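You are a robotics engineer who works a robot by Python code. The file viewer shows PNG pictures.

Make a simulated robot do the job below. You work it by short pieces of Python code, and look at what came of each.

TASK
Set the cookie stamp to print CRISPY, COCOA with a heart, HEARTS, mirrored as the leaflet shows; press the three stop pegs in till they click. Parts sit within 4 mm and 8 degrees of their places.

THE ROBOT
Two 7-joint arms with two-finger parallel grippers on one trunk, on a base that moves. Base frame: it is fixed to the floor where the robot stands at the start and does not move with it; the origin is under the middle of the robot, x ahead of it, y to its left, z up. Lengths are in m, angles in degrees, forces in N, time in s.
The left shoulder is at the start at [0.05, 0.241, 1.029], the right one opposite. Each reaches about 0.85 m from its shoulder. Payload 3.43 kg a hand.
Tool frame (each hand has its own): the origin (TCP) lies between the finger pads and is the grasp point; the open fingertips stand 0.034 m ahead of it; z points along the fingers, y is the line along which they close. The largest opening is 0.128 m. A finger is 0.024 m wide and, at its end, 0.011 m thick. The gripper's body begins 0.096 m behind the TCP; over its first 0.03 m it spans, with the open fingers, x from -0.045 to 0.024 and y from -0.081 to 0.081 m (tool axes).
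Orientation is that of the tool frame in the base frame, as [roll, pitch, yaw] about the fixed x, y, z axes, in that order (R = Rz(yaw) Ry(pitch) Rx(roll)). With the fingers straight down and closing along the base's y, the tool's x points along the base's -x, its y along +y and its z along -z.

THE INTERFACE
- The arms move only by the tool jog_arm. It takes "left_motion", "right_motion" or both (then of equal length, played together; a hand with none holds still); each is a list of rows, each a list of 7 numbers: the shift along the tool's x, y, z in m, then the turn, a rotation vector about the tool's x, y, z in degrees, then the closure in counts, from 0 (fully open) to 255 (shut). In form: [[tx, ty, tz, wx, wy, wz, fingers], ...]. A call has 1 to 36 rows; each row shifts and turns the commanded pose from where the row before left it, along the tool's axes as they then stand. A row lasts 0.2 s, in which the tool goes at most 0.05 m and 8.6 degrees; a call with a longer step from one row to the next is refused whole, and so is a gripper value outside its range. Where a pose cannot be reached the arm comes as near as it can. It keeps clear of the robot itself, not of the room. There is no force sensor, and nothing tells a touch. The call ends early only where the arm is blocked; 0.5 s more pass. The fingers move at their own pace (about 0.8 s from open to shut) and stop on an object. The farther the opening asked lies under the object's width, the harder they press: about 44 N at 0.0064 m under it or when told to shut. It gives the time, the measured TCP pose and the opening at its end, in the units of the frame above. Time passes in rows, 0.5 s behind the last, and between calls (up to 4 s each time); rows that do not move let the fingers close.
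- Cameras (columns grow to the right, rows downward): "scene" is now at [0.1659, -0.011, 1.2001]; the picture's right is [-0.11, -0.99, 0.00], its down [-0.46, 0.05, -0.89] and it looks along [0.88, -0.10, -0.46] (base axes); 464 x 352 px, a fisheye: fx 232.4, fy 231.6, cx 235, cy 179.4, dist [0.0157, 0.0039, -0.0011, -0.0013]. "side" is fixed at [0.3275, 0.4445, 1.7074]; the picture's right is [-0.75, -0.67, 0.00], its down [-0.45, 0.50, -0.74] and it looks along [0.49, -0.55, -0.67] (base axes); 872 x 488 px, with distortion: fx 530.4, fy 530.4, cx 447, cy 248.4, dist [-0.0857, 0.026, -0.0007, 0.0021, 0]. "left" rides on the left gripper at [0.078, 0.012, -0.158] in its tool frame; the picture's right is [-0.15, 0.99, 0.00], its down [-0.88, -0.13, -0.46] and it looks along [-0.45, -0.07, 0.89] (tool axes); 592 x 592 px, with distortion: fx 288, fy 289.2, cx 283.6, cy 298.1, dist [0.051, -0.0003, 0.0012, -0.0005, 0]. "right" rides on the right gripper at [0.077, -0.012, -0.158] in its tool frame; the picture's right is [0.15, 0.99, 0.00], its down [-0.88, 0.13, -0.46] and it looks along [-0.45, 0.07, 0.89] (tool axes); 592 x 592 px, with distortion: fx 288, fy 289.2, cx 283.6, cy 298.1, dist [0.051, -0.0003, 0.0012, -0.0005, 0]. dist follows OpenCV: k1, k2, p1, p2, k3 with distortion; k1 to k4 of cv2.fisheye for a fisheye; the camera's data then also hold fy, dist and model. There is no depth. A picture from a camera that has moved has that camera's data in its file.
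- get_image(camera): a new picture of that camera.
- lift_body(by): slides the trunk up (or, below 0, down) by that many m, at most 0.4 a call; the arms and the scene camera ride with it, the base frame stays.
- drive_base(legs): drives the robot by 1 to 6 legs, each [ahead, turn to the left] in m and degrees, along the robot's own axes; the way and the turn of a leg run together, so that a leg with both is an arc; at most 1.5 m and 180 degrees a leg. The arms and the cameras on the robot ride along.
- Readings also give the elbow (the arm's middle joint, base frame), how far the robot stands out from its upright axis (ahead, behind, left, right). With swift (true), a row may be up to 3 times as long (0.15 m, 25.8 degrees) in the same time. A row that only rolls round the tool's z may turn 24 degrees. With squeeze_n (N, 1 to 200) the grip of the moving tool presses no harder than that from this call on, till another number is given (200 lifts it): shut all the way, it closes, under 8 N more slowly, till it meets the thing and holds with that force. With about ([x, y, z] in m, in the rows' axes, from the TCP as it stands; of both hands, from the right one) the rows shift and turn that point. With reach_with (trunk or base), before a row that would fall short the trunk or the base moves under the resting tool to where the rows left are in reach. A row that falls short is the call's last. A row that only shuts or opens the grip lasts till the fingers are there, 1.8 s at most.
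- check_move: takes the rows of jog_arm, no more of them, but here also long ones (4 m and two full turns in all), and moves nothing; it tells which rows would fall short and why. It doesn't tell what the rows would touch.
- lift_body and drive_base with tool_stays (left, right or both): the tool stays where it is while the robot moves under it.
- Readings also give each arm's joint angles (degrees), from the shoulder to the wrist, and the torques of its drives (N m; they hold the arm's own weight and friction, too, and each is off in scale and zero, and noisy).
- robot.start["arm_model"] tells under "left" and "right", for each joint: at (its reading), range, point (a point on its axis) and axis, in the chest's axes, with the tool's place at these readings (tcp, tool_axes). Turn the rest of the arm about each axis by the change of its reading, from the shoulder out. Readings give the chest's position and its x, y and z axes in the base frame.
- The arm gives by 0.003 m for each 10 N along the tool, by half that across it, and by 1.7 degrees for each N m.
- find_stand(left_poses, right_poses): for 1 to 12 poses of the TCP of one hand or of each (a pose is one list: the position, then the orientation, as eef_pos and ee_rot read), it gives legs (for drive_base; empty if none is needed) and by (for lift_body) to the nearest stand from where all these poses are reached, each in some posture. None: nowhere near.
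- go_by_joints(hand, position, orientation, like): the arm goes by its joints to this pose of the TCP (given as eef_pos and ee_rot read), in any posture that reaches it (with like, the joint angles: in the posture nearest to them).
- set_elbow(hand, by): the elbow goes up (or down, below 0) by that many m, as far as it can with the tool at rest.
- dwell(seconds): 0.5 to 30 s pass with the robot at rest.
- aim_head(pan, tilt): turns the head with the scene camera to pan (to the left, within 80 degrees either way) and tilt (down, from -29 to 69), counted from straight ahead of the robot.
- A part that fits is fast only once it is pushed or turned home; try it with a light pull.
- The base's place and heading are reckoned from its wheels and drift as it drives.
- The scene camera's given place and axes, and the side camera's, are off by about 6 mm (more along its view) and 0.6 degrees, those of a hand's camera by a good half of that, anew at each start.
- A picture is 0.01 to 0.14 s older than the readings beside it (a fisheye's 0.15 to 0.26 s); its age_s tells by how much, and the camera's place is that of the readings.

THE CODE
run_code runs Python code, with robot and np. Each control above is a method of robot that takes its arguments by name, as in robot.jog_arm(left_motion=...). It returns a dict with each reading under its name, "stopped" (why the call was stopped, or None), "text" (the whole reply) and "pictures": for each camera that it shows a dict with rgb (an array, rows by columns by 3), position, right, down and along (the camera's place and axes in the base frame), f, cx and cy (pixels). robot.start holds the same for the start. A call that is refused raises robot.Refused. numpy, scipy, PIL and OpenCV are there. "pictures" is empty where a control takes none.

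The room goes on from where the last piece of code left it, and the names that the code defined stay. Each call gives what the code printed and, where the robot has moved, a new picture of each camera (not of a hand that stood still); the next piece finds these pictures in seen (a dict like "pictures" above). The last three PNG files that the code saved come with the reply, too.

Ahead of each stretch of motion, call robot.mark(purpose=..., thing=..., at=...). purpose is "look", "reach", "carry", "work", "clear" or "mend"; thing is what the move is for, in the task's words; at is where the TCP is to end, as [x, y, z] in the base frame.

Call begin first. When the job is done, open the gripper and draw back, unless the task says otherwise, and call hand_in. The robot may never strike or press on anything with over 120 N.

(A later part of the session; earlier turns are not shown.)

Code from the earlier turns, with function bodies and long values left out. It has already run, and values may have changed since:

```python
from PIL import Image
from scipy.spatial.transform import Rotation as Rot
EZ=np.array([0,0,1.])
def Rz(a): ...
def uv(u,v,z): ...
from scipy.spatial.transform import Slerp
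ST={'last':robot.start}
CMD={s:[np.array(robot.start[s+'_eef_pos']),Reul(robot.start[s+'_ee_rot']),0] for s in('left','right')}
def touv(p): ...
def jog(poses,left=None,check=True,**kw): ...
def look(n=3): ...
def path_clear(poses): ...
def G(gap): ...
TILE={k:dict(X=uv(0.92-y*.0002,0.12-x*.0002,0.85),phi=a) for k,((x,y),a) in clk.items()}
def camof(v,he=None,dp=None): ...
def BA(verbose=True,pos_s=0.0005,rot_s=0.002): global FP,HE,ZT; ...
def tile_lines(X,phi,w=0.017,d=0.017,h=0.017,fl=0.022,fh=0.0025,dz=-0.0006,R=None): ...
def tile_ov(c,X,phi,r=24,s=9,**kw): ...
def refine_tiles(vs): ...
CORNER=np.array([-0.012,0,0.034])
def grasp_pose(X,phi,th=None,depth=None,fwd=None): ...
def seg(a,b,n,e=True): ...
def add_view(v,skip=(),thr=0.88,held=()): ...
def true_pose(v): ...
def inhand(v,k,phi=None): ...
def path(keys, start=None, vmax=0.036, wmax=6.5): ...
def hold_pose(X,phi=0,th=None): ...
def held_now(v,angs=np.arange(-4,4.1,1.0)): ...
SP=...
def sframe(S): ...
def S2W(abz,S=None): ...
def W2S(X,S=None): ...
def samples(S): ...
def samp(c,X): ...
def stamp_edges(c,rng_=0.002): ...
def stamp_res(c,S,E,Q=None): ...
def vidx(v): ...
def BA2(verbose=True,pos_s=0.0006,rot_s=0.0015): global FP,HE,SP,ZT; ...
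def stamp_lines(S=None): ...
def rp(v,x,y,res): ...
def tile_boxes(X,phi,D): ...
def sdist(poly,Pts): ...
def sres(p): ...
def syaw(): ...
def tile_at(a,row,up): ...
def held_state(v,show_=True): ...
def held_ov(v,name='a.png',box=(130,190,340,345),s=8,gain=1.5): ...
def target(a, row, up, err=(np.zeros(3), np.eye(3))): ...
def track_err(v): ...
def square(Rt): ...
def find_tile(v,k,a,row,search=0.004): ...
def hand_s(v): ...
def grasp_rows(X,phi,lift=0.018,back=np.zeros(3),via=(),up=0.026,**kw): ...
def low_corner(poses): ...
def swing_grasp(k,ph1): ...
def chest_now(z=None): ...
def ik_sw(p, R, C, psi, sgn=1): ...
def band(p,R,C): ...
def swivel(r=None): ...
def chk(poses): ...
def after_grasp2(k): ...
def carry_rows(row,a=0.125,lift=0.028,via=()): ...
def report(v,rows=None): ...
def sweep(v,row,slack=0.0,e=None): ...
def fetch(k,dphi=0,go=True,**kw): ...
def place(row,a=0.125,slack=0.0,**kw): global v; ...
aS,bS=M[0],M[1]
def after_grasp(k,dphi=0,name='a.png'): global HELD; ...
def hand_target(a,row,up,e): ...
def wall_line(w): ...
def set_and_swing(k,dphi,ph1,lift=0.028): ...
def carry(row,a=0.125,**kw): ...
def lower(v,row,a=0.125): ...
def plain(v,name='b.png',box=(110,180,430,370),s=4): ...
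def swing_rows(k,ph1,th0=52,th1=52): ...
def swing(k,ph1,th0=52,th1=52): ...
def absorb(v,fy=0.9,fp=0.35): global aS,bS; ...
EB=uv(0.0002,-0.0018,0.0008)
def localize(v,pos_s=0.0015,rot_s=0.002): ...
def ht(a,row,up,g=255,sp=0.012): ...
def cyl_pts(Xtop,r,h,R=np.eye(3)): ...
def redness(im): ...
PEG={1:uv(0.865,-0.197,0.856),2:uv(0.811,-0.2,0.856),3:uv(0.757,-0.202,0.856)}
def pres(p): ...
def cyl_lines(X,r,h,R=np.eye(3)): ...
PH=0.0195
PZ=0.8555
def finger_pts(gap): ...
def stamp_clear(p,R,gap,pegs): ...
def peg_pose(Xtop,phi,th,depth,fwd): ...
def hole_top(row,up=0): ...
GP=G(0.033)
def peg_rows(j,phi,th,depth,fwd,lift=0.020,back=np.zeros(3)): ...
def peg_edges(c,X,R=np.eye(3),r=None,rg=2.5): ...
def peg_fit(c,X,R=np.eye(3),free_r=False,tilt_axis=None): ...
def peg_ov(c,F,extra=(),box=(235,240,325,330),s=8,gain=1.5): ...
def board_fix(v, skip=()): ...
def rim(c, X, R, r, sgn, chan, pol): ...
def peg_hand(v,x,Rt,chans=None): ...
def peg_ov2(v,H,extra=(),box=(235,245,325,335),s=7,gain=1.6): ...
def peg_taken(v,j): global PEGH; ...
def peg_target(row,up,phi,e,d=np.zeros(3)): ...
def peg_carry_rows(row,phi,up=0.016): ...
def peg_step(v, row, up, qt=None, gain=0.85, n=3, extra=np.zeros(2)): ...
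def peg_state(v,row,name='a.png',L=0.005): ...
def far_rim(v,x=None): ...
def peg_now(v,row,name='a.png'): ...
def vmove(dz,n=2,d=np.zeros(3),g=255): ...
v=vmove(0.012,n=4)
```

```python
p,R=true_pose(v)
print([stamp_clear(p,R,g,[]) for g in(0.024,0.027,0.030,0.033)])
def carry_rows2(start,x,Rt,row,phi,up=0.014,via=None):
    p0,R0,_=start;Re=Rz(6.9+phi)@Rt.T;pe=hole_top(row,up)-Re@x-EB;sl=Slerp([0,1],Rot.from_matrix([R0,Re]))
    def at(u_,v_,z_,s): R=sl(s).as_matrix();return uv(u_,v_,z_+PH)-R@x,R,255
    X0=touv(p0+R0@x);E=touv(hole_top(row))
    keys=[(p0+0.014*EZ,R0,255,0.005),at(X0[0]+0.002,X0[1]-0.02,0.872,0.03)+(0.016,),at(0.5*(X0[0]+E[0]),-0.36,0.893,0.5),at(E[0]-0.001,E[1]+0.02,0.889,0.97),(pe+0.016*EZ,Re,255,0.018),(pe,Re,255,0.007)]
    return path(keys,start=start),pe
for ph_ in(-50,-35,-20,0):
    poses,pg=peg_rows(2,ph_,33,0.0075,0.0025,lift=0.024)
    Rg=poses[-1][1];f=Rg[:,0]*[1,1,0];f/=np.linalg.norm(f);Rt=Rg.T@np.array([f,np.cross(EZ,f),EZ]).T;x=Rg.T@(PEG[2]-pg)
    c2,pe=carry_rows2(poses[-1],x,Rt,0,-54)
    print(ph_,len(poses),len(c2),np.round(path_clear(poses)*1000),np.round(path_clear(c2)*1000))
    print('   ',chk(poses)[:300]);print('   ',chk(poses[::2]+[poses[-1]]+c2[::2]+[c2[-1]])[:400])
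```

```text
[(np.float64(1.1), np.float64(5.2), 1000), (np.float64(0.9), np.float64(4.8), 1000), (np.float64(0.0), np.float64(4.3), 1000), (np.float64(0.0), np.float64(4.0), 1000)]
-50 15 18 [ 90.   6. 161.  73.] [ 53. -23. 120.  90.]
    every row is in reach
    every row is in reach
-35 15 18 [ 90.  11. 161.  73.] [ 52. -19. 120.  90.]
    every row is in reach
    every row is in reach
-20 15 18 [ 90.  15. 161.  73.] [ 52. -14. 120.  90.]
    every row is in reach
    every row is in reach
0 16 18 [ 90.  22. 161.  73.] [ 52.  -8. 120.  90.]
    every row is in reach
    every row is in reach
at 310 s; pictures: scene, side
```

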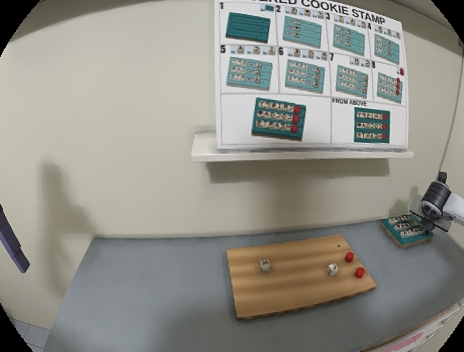

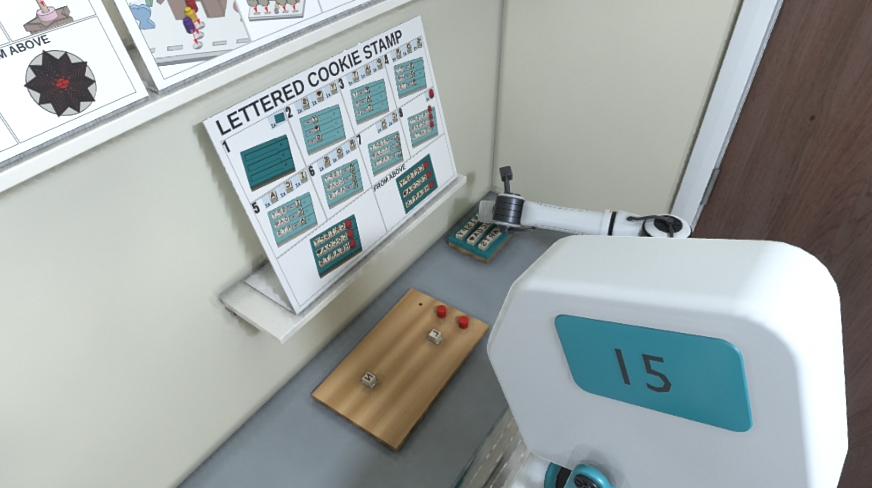

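```python
def carry_rows2(start,x,Rt,row,phi,up=0.013):
    p0,R0,_=start;Re=Rz(6.9+phi)@Rt.T;pe=hole_top(row,up)-Re@x-EB;sl=Slerp([0,1],Rot.from_matrix([R0,Re]))
    def at(u_,v_,z_,s): R=sl(s).as_matrix();return uv(u_,v_,z_+PH)-R@x,R,255
    X0=touv(p0+R0@x);E=touv(hole_top(row))
    keys=[(p0+0.014*EZ,R0,255,0.005),at(X0[0]-0.003,X0[1]-0.022,0.860,0.03)+(0.014,),at(0.790,-0.385,0.866,0.45),at(0.800,-0.465,0.882,0.75),at(E[0]-0.008,E[1]+0.004,0.882,1.0)+(0.026,),(pe+0.014*EZ,Re,255,0.012),(pe,Re,255,0.007)]
    return path(keys,start=start),pe
def dense(poses,start,n=5):
    out=[];a=start
    for b in poses: out+=seg(a,b,n) if False else [(a[0]+(b[0]-a[0])*t,Slerp([0,1],Rot.from_matrix([a[1],b[1]]))(t).as_matrix(),b[2]) for t in np.arange(1,n+1)/n];a=b
    return out
def peg_gap(poses,x,seated,board):
    m=[1,1,1]
    for p,R,g in poses:
        X=p+R@x;q=W2S(X);zb=q[2]+SP['df']-PH
        for r_,z_ in((0.011,zb),(0.0035,zb-0.008)):
            dxy=np.hypot(max(-0.01-q[0],q[0]-0.108,0),max(abs(q[1])-0.043,0))-r_;m[0]=min(m[0],np.hypot(max(dxy,0),max(z_-0.0188,0)))
            for s in seated: m[1]=min(m[1],np.hypot(max(np.hypot(q[0]-0.1205,q[1]-s*0.033)-0.011-r_,0),max(z_-0.0185,0)))
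        for B_ in board: m[2]=min(m[2],np.hypot(max(np.linalg.norm((X-B_)[:2])-0.022,0),max(X[2]-PH-0.008-0.8555,0)))
    return np.round(np.array(m)*1000,1)
def peg_rows2(j,phi,th,depth,fwd,start=None):
    p0,R0,g0=start or CMD['right'];pg,Rg=peg_pose(PEG[j]-uv(0.0008,-0.0010,0.0007),phi,th,depth,fwd);sl=Slerp([0,1],Rot.from_matrix([R0,Rg]))
    Rm=sl(0.45).as_matrix();Rn=sl(0.93).as_matrix();G_=touv(pg+Rg@CORNER)
    keys=[(p0+0.020*EZ,R0,g0,0.010),(uv(0.797,-0.40,0.876)-Rm@CORNER,Rm,GP),(uv(G_[0]-0.004,G_[1]-0.03,0.869)-Rn@CORNER,Rn,GP),(pg+0.014*EZ,Rg,GP,0.016),(pg,Rg,GP,0.006)]
    return path(keys,start=(p0,R0,g0)),pg
p0,R0,_=CMD['right'];st=(p0-0.0015*EZ,R0,G(0.026))
for ph_ in(-35,-20,0):
    poses,pg=peg_rows2(2,ph_,33,0.0075,0.0025,start=st)
    Rg=poses[-1][1];f=Rg[:,0]*[1,1,0];f/=np.linalg.norm(f);Rt=Rg.T@np.array([f,np.cross(EZ,f),EZ]).T;x=Rg.T@(PEG[2]-pg)
    c2,pe=carry_rows2(poses[-1],x,Rt,0,-54)
    d1=dense(poses,st);d2=dense(c2,poses[-1])
    print(ph_,len(poses),len(c2),np.round(path_clear(d1)*1000),np.round(path_clear(d2)*1000),peg_gap(d2,x,[-1],[PEG[3]]))
    print('  fingers/stamp',np.min([stamp_clear(p,R,0.030,[-1])[0::2] for p,R,g in d1[15:]],0),np.min([stamp_clear(p,R,0.021,[-1])[0::2] for p,R,g in d2],0))
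    fp=finger_pts(0.033)
    for j in(2,3):
        print('  fingers/peg',j,min(np.hypot(np.maximum(np.linalg.norm((p+fp@R.T-PEG[j])[:,:2],axis=1)-0.011,0),np.maximum((p+fp@R.T)[:,2]-PZ,0)).min() for p,R,g in d1)*1000)
    print('   ',chk(poses)[:300]);print('   ',chk(poses[::2]+[poses[-1]]+c2[::2]+[c2[-1]])[:400])
print(touv(TILE['L']['X']),touv(TILE['N']['X']))
```

```text
-35 16 20 [ 90.  21. 161.  66.] [ 52.  19. 120.  88.] [ 0.  10.9 32. ]
  fingers/stamp [11.4 17.8] [7.9 9.6]
  fingers/peg 2 5.14073325170529
  fingers/peg 3 24.37358798144799
    every row is in reach
    every row is in reach
-20 16 20 [ 90.  26. 161.  66.] [ 52.  25. 120.  88.] [ 0.  10.9 32. ]
  fingers/stamp [11.3 17.5] [7.8 9.8]
  fingers/peg 2 4.8355605066086085
  fingers/peg 3 30.152595071503967
    every row is in reach
    every row is in reach
0 17 20 [ 90.  31. 161.  66.] [ 52.  30. 120.  88.] [ 0.  10.9 32.1]
  fingers/stamp [11.1 14.5] [ 7.5 10.1]
  fingers/peg 2 4.50014086868262
  fingers/peg 3 35.63252913940826
    every row is in reach
    every row is in reach
[ 0.7849 -0.1348  0.8537] [0.8266 0.0232 0.8537]
at 310 s; pictures: scene, side
```

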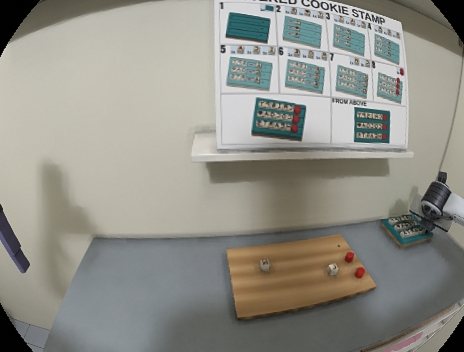

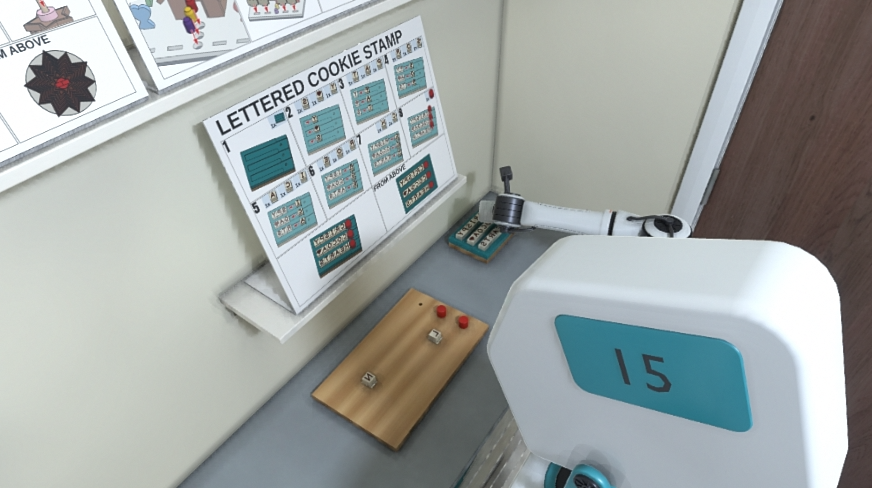

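```python
p0,R0,_=CMD['right']
robot.mark(purpose='clear',thing='near stop peg',at=list(map(float,p0+0.02*EZ)))
jog([(p0,R0,G(0.027))])
vrel1=look(4);localize(vrel1)
poses,pg=peg_rows2(2,-20,33,0.0075,0.0025)
robot.mark(purpose='reach',thing='second stop peg',at=list(map(float,pg)))
jog(poses)
v=look(4);board_fix(v)
F=peg_fit(camof(v),PEG[2],free_r=True);p,R=true_pose(v)
print({k:x for k,x in F.items() if np.size(x)<4});print('tool',(R.T@(F['X']-p)*1000).round(2),'moved',(touv(F['X']-PEG[2])*1000).round(2))
plain(v);plain(vrel1,'c.png',box=(200,200,360,360),s=6)
```

```text
t 310.5 stop None uvz [ 0.8352 -0.5115  0.8887] err mm [-0.6 -1.3  0.6] deg [-0.32  0.1  -0.07] gap 0.0272 
   q [84.5, 77.5, -90.2, 88.9, -139.9, 75.3, 84.0] elbow [ 0.457 -0.4    1.071] chest [0.2928, 0.1727, 1.081]
  loc letters 9 edges 28 med 0.04 dp [ 1.51 -1.2  -0.26] [ 0.07 -0.11  0.04]
t 314.0 stop None uvz [ 0.8053 -0.193   0.8822] err mm [ 0.5 -0.7 -0.2] deg [-0.42 -0.2   0.34] gap 0.0331 
   q [87.7, 69.3, -87.6, 123.7, -122.7, 83.2, 77.9] elbow [ 0.5   -0.384  1.076] chest [0.2928, 0.1728, 1.0811]
  board landmarks 0 [0. 0. 0.]
{'X': array([ 0.8299, -0.0972,  0.8555]), 'r': np.float64(0.01003634483674487), 'tilt': np.float64(0.0), 'rms': np.float64(0.5938773179096273)}
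tool [-8.61  0.34 26.87] moved [ 1.02 -0.82  0.  ]
at 314 s; pictures: scene, right, side, b.png, c.png
```

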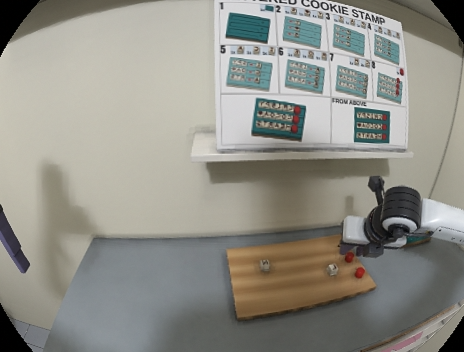

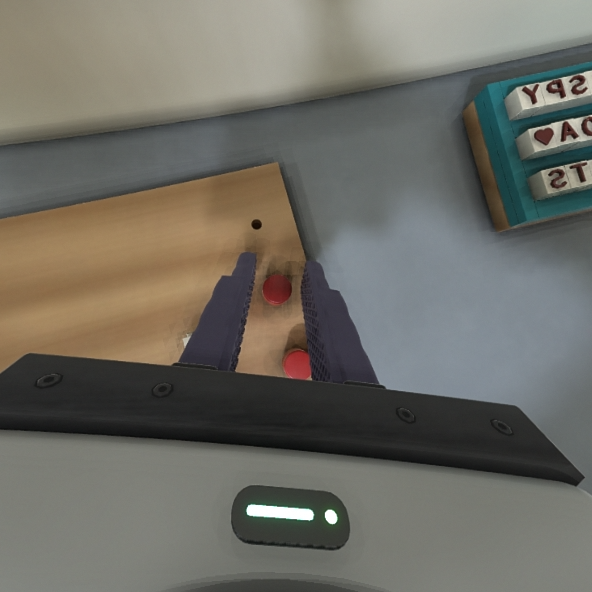

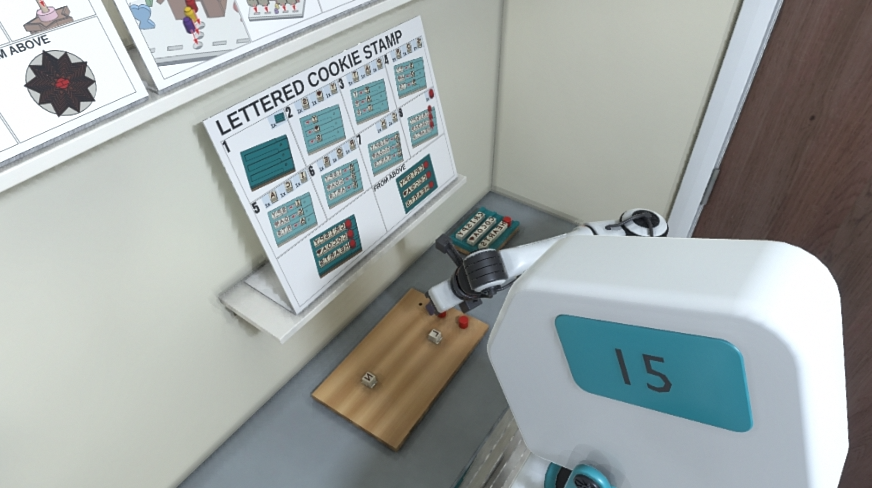

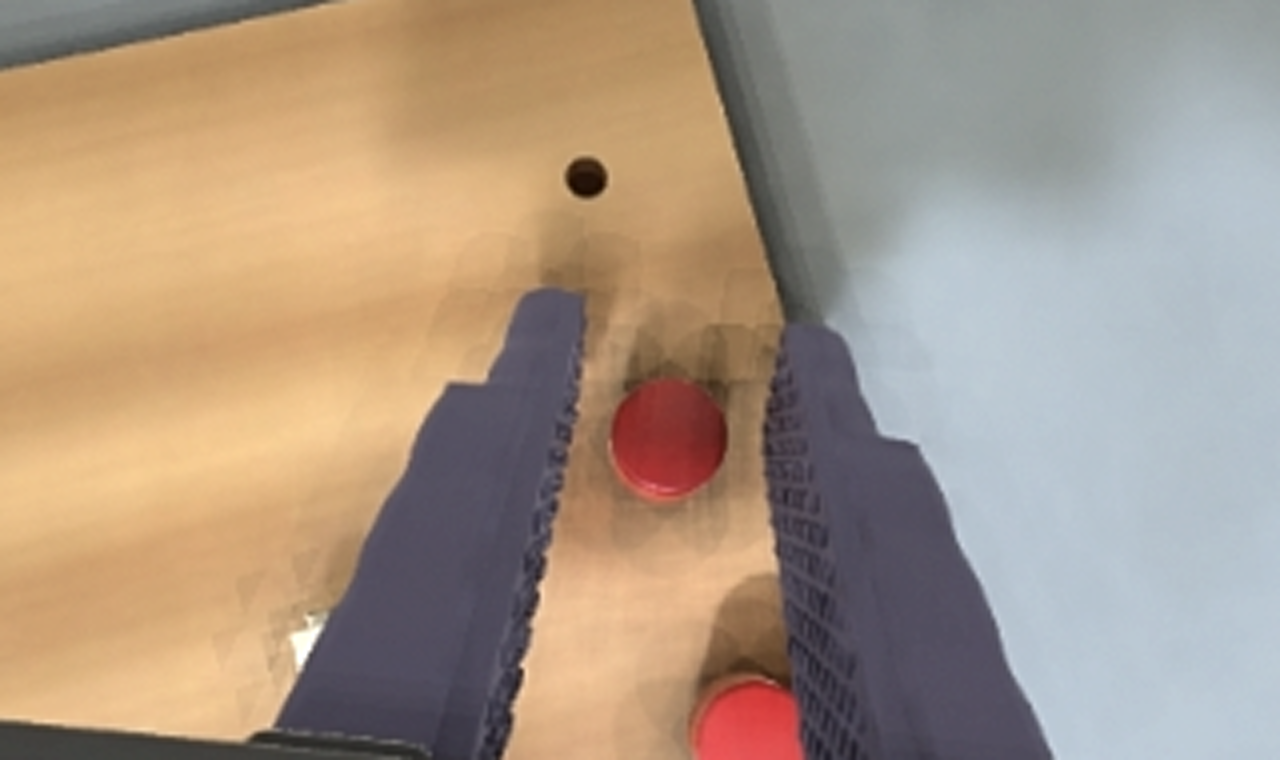

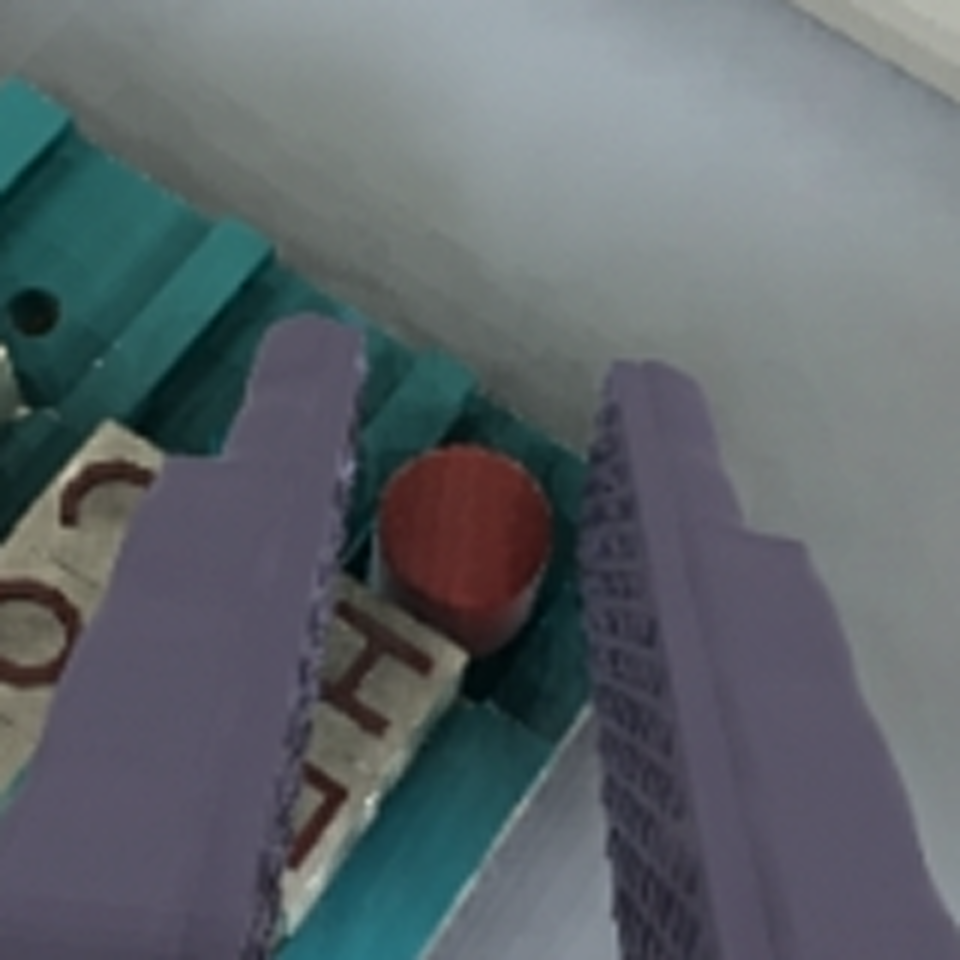

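```python
p0,R0,_=CMD['right'];f=R0[:,0]*[1,1,0];f/=np.linalg.norm(f)
d=f*float((F['X']-PEG[2])@f)+R0[:,1]*0.0002
print(touv(d)*1000)
vopen2=v;Fopen2=F
PEG[2]=F['X'].copy()
jog([(p0+d,R0,GP),(p0+d,R0,255)],squeeze_n=40)
v=look(4);board_fix(v)
H=peg_taken(v,2)
Image.fromarray(peg_ov2(v,H,[],box=(230,240,330,340),s=9)).save('a.png')
print(far_rim(v))
```

```text
[ 1.0993 -0.6129 -0.    ]
t 314.9 stop None uvz [ 0.8077 -0.194   0.8835] err mm [ 1.8 -1.1  1.1] deg [-0.42 -0.    0.34] gap 0.0188 
   q [89.1, 69.2, -89.0, 123.5, -122.4, 82.8, 77.9] elbow [ 0.5   -0.386  1.082] chest [0.2927, 0.1728, 1.0812]
  board landmarks 0 [0. 0. 0.]
  peg in hand [-10.47   0.12  26.24] disc -0.30 low rim -0.61 [0.85 0.59 0.19] corner depth 7.3 fwd 2.9
(np.float64(0.09999999999999419), np.float64(0.20610516452281116))
at 315 s; pictures: scene, right, side, a.png
```

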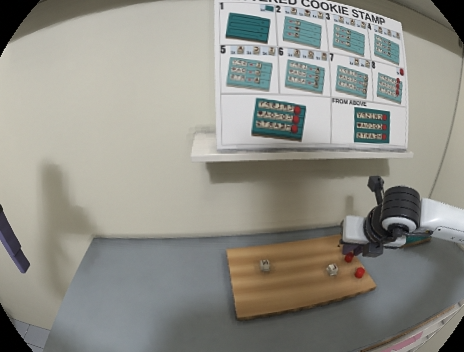

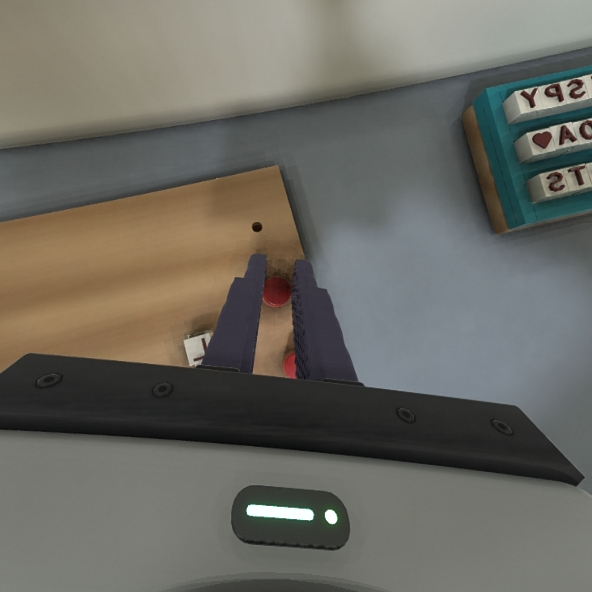

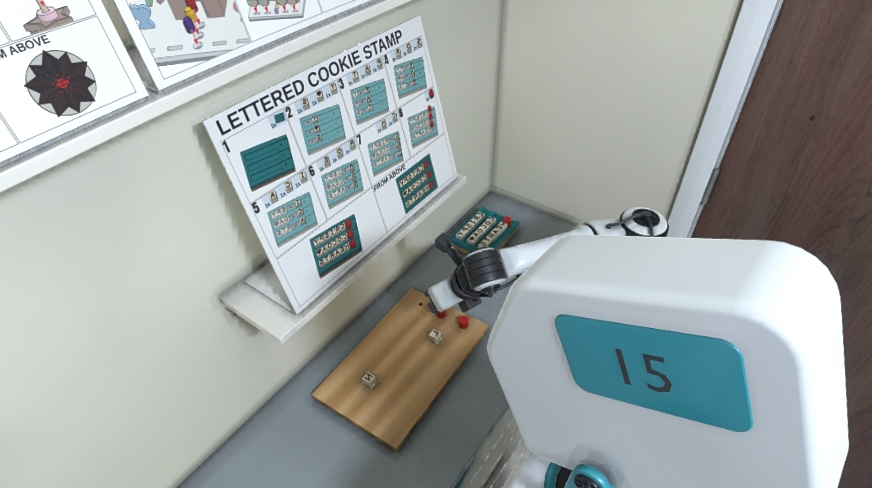

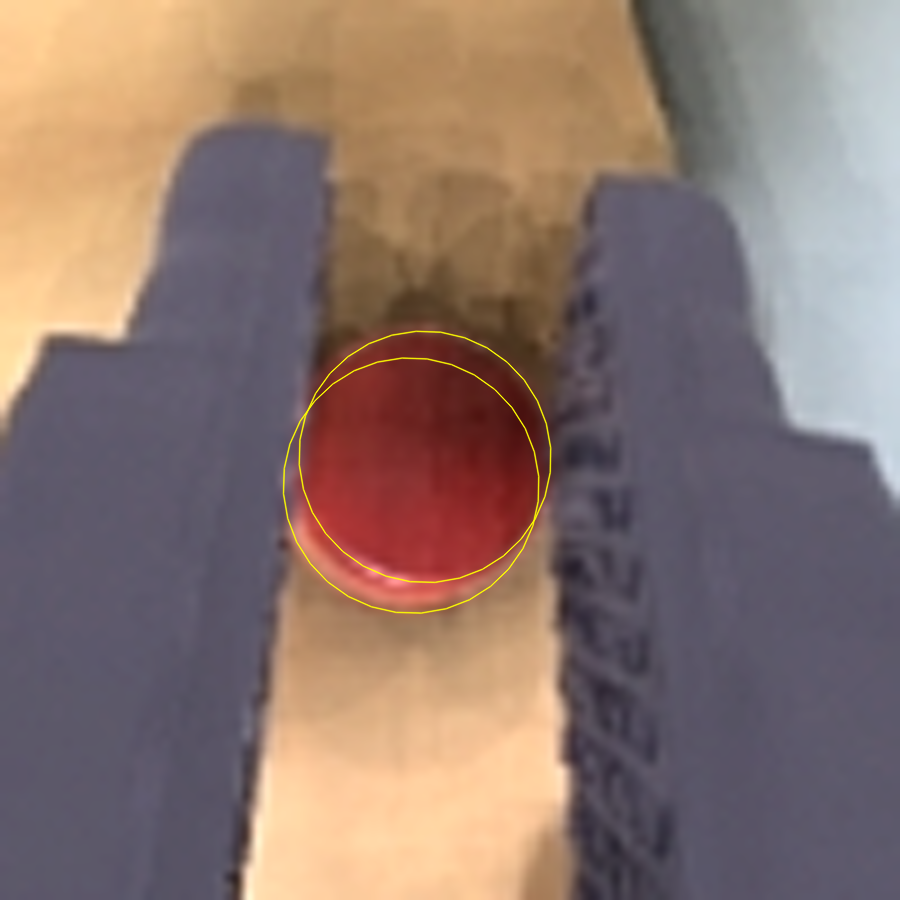

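```python
absorb(vrel1)
c2,pe=carry_rows2(tuple(CMD['right']),PEGH['x'],PEGH['R'],0,-54,up=0.012)
c2=[(p+0.0005*aS*min(1,i/10),R,g) for i,(p,R,g) in enumerate(c2)]
d2=dense(c2,tuple(CMD['right']))
print(np.round(path_clear(d2)*1000),peg_gap([(p+EB,R,g) for p,R,g in d2],PEGH['x'],[-1],[PEG[3]]))
robot.mark(purpose='carry',thing='second stop peg to the middle hole',at=list(map(float,pe)))
jog(c2)
v=look(4);localize(v);PS=peg_now(v,0)
plain(v)
```

```text
loc letters 9 edges 28 med 0.05 dp [ 1.23 -0.98 -0.25] [ 0.08 -0.12  0.02]
[ 52.  23. 118.  88.] [ 2.  11.  32.3]
t 319.3 stop None uvz [ 0.872  -0.5203  0.9031] err mm [-0.9 -0.5 -0.3] deg [-0.5  0.2  0. ] gap 0.0188 
   q [89.7, 69.3, -85.8, 66.1, -118.7, 73.9, 55.1] elbow [ 0.497 -0.387  1.082] chest [0.2927, 0.1727, 1.0807]
  loc letters 5 edges 20 med 0.10 dp [ 1.16 -0.28  0.03] [ 0.01 -0.05  0.1 ]
  far rim -0.20 sd 0.16 | top off a -0.32 b -0.03, up 11.00 | tip a -0.15 b -0.10 track [ 0.27 -0.77 -0.22] tq [11.61, 0.37, 6.64, 0.66, -0.46, -0.33, 0.09] clear (np.float64(7.3), np.float64(16.7), 1000)
at 319 s; pictures: scene, right, side, a.png, b.png
```

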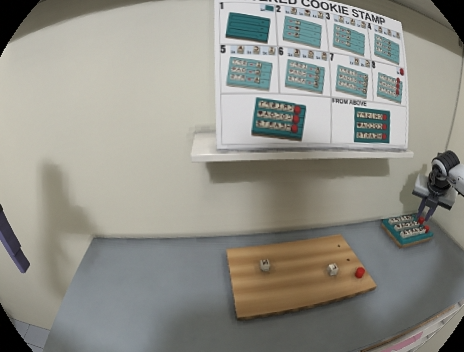

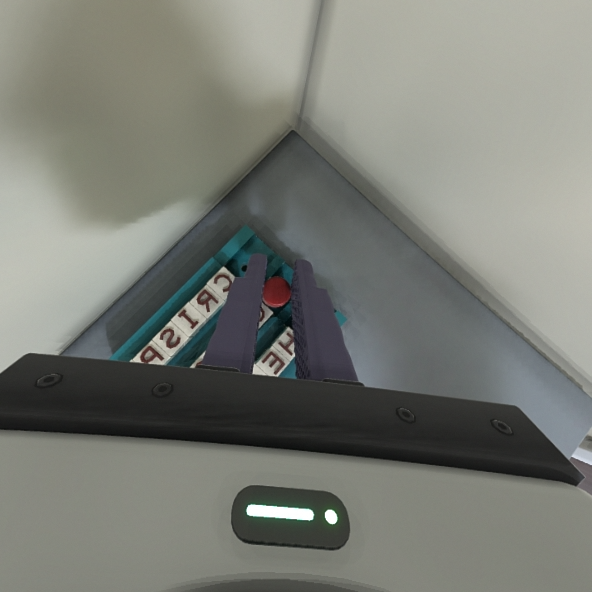

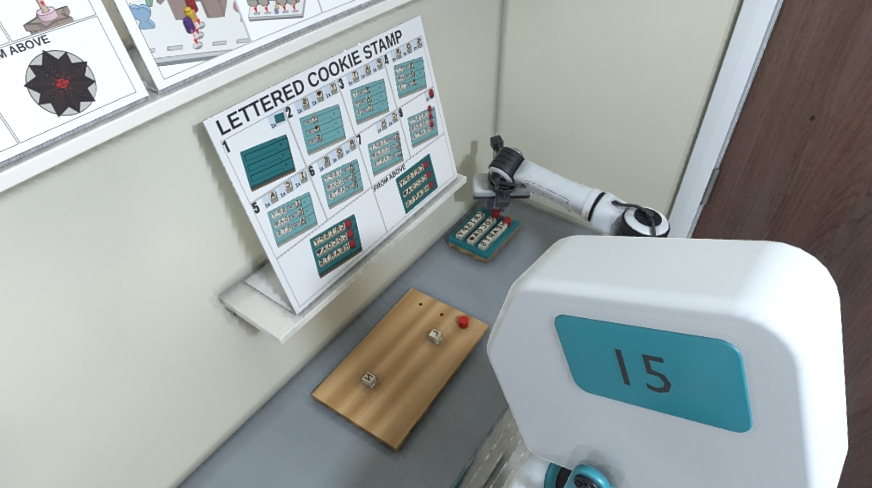

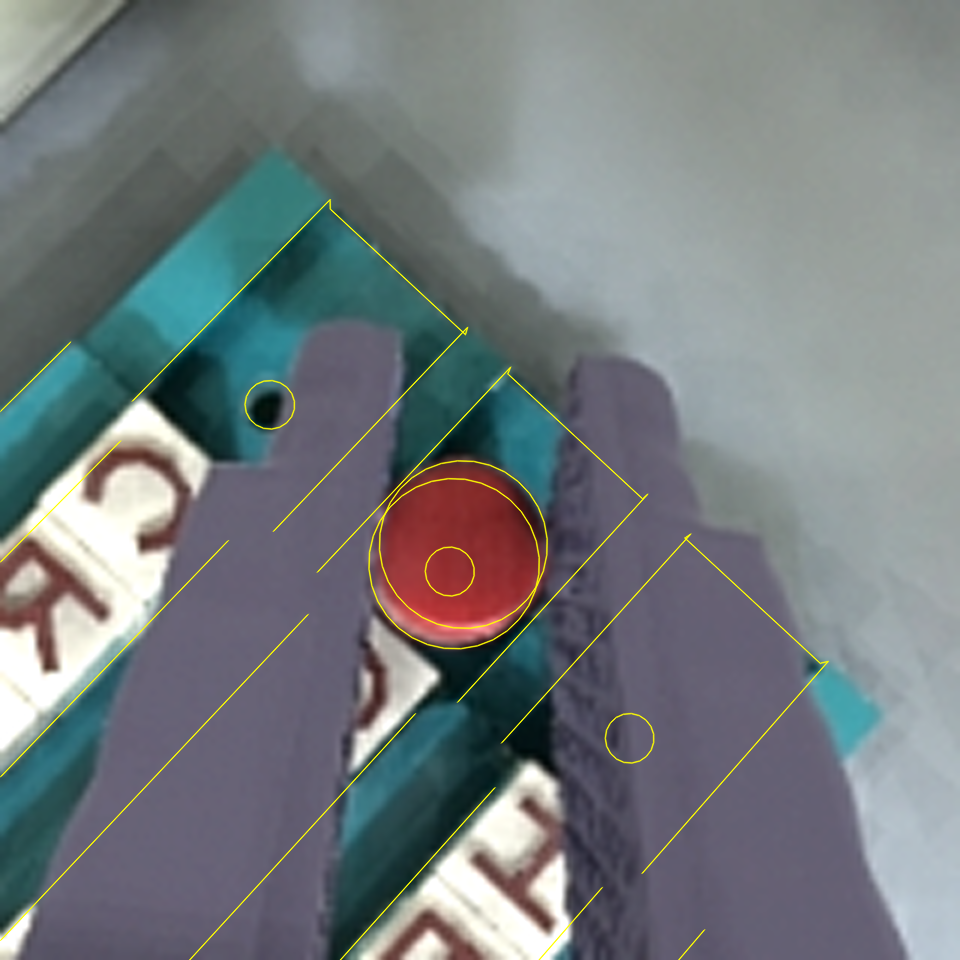

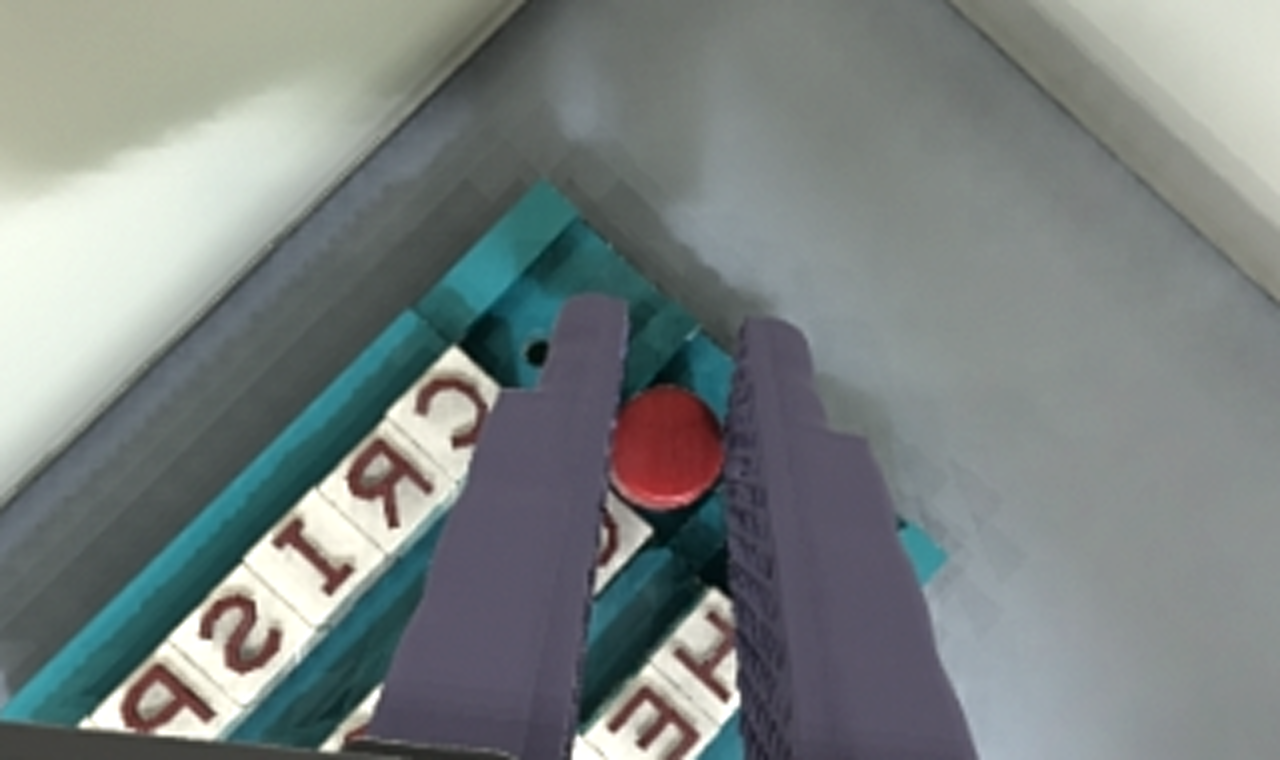

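```python
robot.mark(purpose='work',thing='press the second stop peg into the middle hole',at=list(map(float,CMD['right'][0]-0.012*EZ)))
p0,R0,_=CMD['right'];d=0.0002*aS
jog([(p0+d-z*EZ,R0,255) for z in(0.002,0.004,0.0058,0.0078,0.010)])
v=look(4);localize(v);PS=peg_now(v,0)
```

```text
t 320.6 stop None uvz [ 0.8732 -0.5195  0.8977] err mm [0.3 0.6 4.3] deg [-0.61  0.3   0.17] gap 0.0188 
   q [88.9, 69.4, -85.9, 66.3, -118.9, 72.9, 55.8] elbow [ 0.5   -0.384  1.082] chest [0.291, 0.173, 1.0807]
  loc letters 5 edges 22 med 0.07 dp [-0.47 -1.51  0.01] [-0.02 -0.04  0.1 ]
  far rim -0.20 sd 0.14 | top off a 0.11 b -0.44, up 5.58 | tip a 0.33 b -0.50 track [-0.15 -0.94  4.35] tq [8.68, 0.12, 5.0, 1.13, 0.14, -0.11, 0.16] clear (np.float64(4.3), np.float64(11.4), 1000)
at 321 s; pictures: scene, right, side, a.png
```

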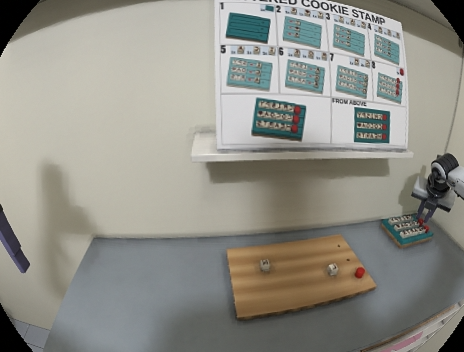

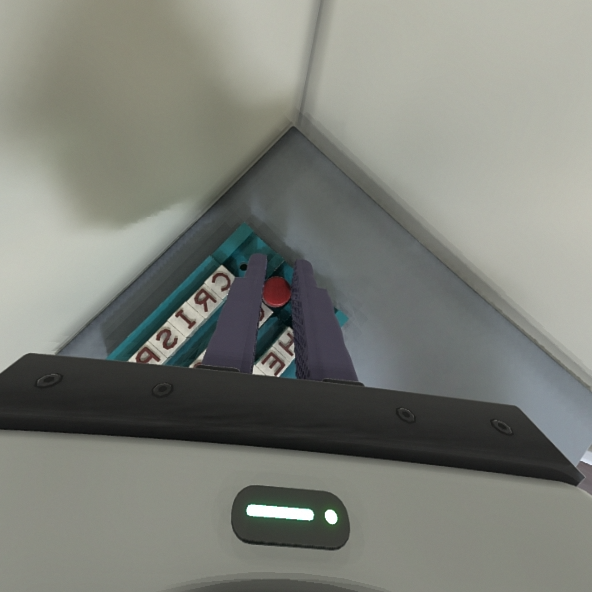

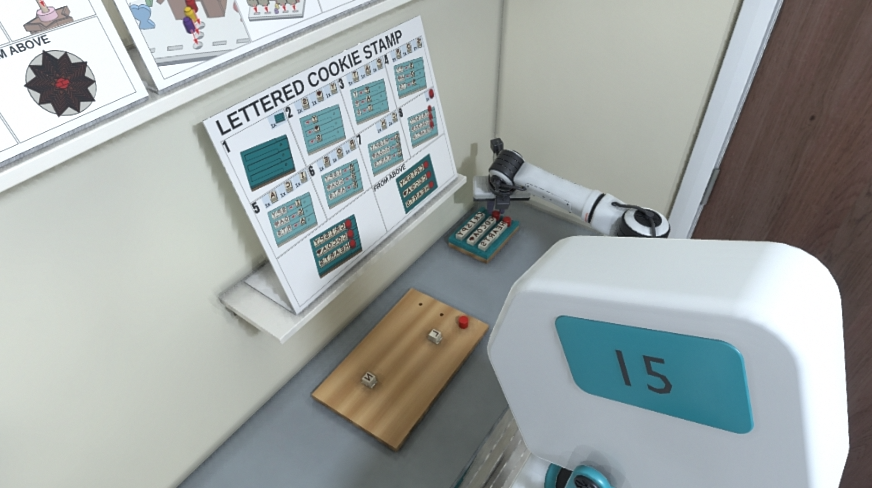

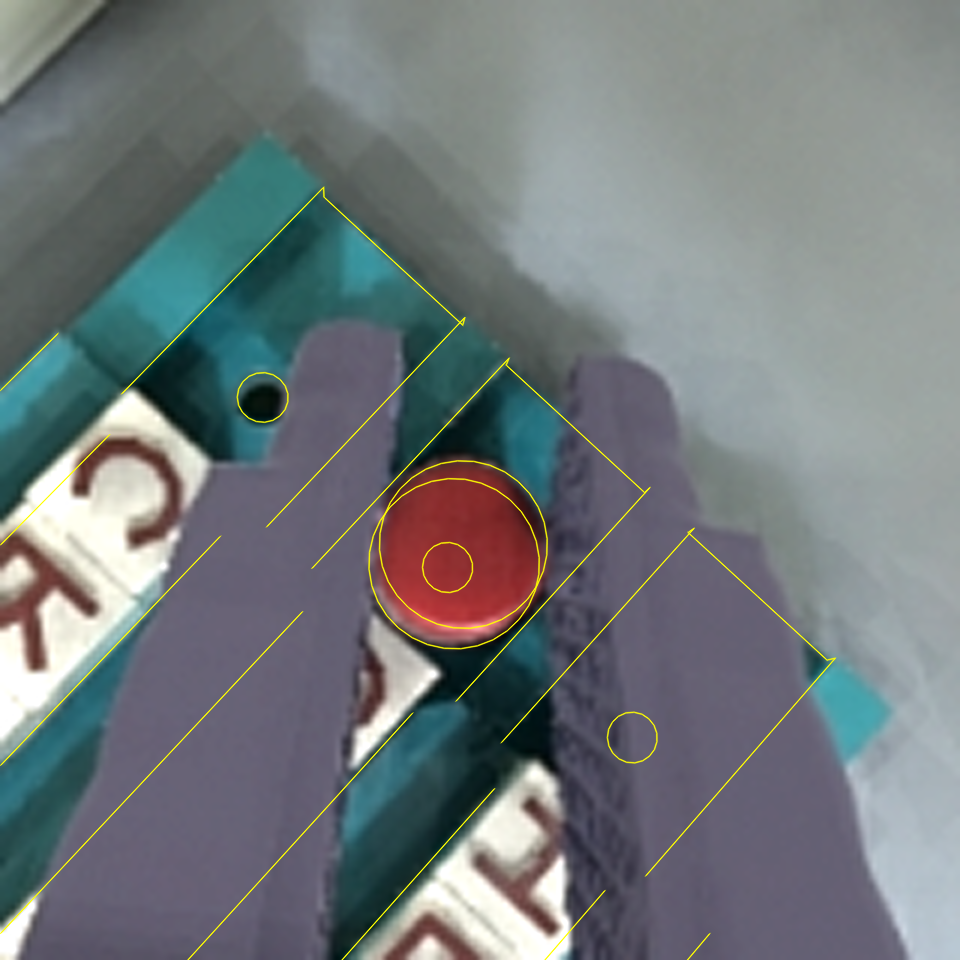

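```python
v=vmove(-0.0025,n=3,d=-0.0005*aS+0.0005*bS);PS=peg_now(v,0)
```

```text
t 321.4 stop None uvz [ 0.8717 -0.5198  0.8952] err mm [-1.7 -0.3  4.3] deg [-0.56  0.5   0.25] gap 0.0188 
   q [88.7, 69.5, -85.9, 66.4, -119.0, 72.7, 56.0] elbow [ 0.499 -0.384  1.078] chest [0.2909, 0.1731, 1.0806]
  loc letters 5 edges 22 med 0.09 dp [ 0.82 -1.1   1.17] [-0.01 -0.02  0.03]
  far rim -0.10 sd 0.14 | top off a 0.07 b -0.63, up 4.27 | tip a 0.33 b -0.62 track [-0.91 -1.35  5.52] tq [7.56, -0.01, 4.35, 1.11, 0.42, -0.01, 0.16] clear (np.float64(4.3), np.float64(10.1), 1000)
at 321 s; pictures: scene, side, a.png
```

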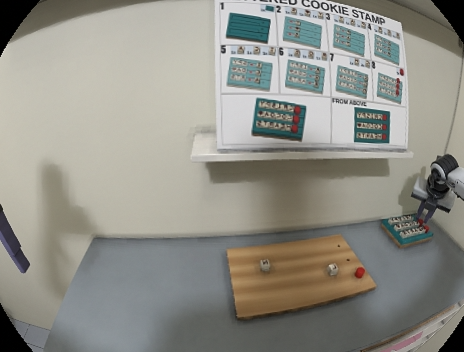

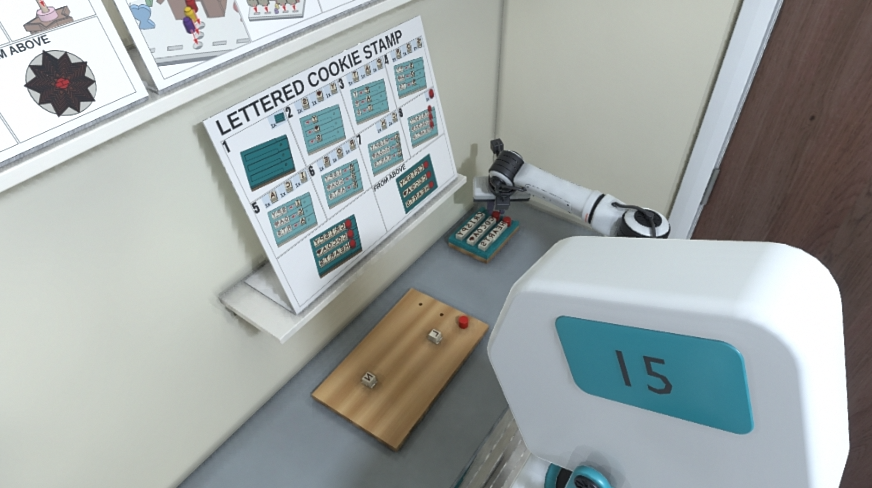

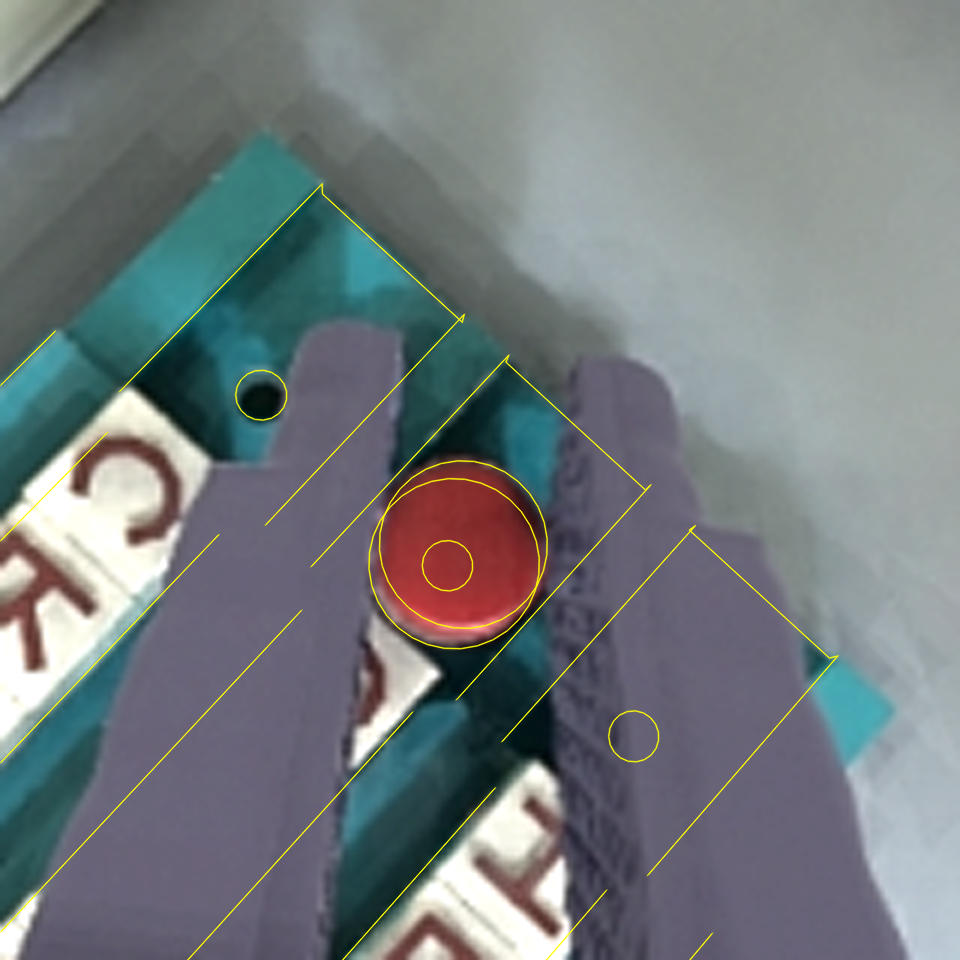

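```python
v=vmove(-0.0075,n=4);PS=peg_now(v,0)
```

```text
t 322.3 stop None uvz [ 0.8731 -0.5203  0.8931] err mm [-0.3 -0.7  9.7] deg [-0.47  0.7   0.42] gap 0.0188 
   q [88.1, 69.5, -85.9, 66.4, -119.0, 72.0, 56.4] elbow [ 0.497 -0.383  1.08 ] chest [0.2898, 0.1731, 1.0809]
  loc letters 4 edges 20 med 0.09 dp [-0.74 -0.54 -0.33] [-0.01 -0.02  0.03]
  far rim -0.20 sd 0.12 | top off a 0.02 b -0.62, up 0.69 | tip a 0.31 b -0.50 track [-1.02 -1.27  9.41] tq [4.31, -0.87, 2.58, 0.63, 1.37, 0.26, 0.1] clear (np.float64(3.9), np.float64(6.7), 1000)
at 322 s; pictures: scene, right, side, a.png
```

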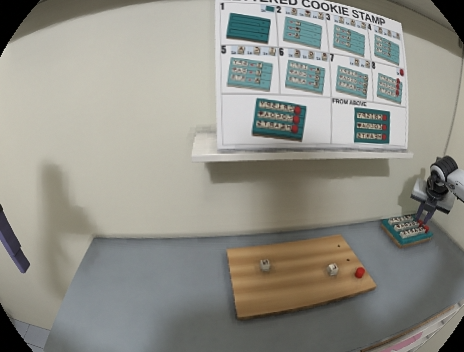

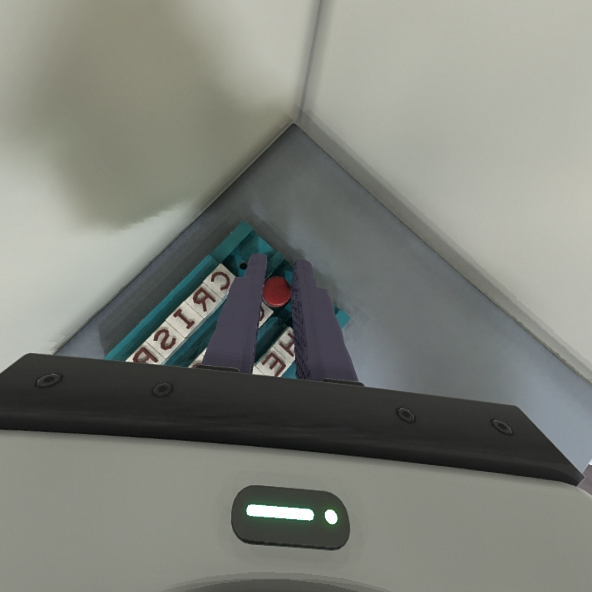

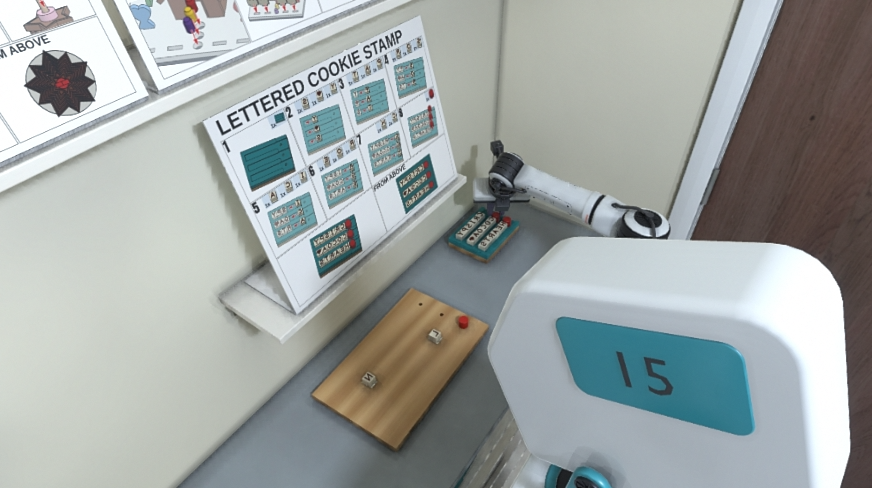

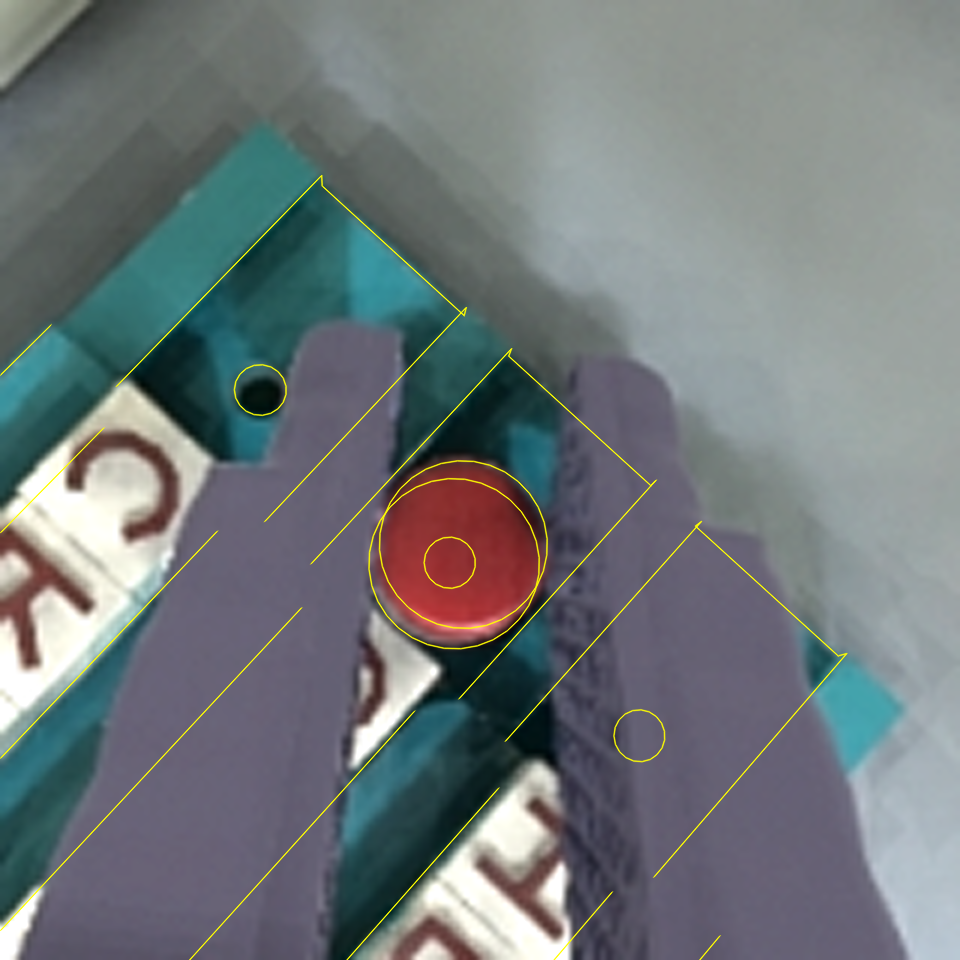

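```python
v=vmove(-0.0045,n=3,d=-0.0004*bS);PS=peg_now(v,0)
```

```text
t 323.2 stop None uvz [ 0.873  -0.5202  0.8929] err mm [ 0.  -0.6 14. ] deg [-0.12  0.8   0.33] gap 0.0189 
   q [87.8, 69.7, -85.8, 66.7, -119.3, 71.7, 56.8] elbow [ 0.499 -0.384  1.076] chest [0.2894, 0.1735, 1.0809]
  loc letters 4 edges 20 med 0.05 dp [-0.71 -0.84  0.05] [ 0.01 -0.01 -0.13]
  far rim -0.12 sd 0.11 | top off a 0.17 b -0.55, up 0.87 | tip a 0.43 b -0.32 track [-0.67 -1.46 14.09] tq [0.99, -0.49, 0.41, 1.3, 2.19, 0.85, 0.17] clear (np.float64(4.1), np.float64(7.0), 1000)
at 323 s; pictures: scene, side, a.png
```

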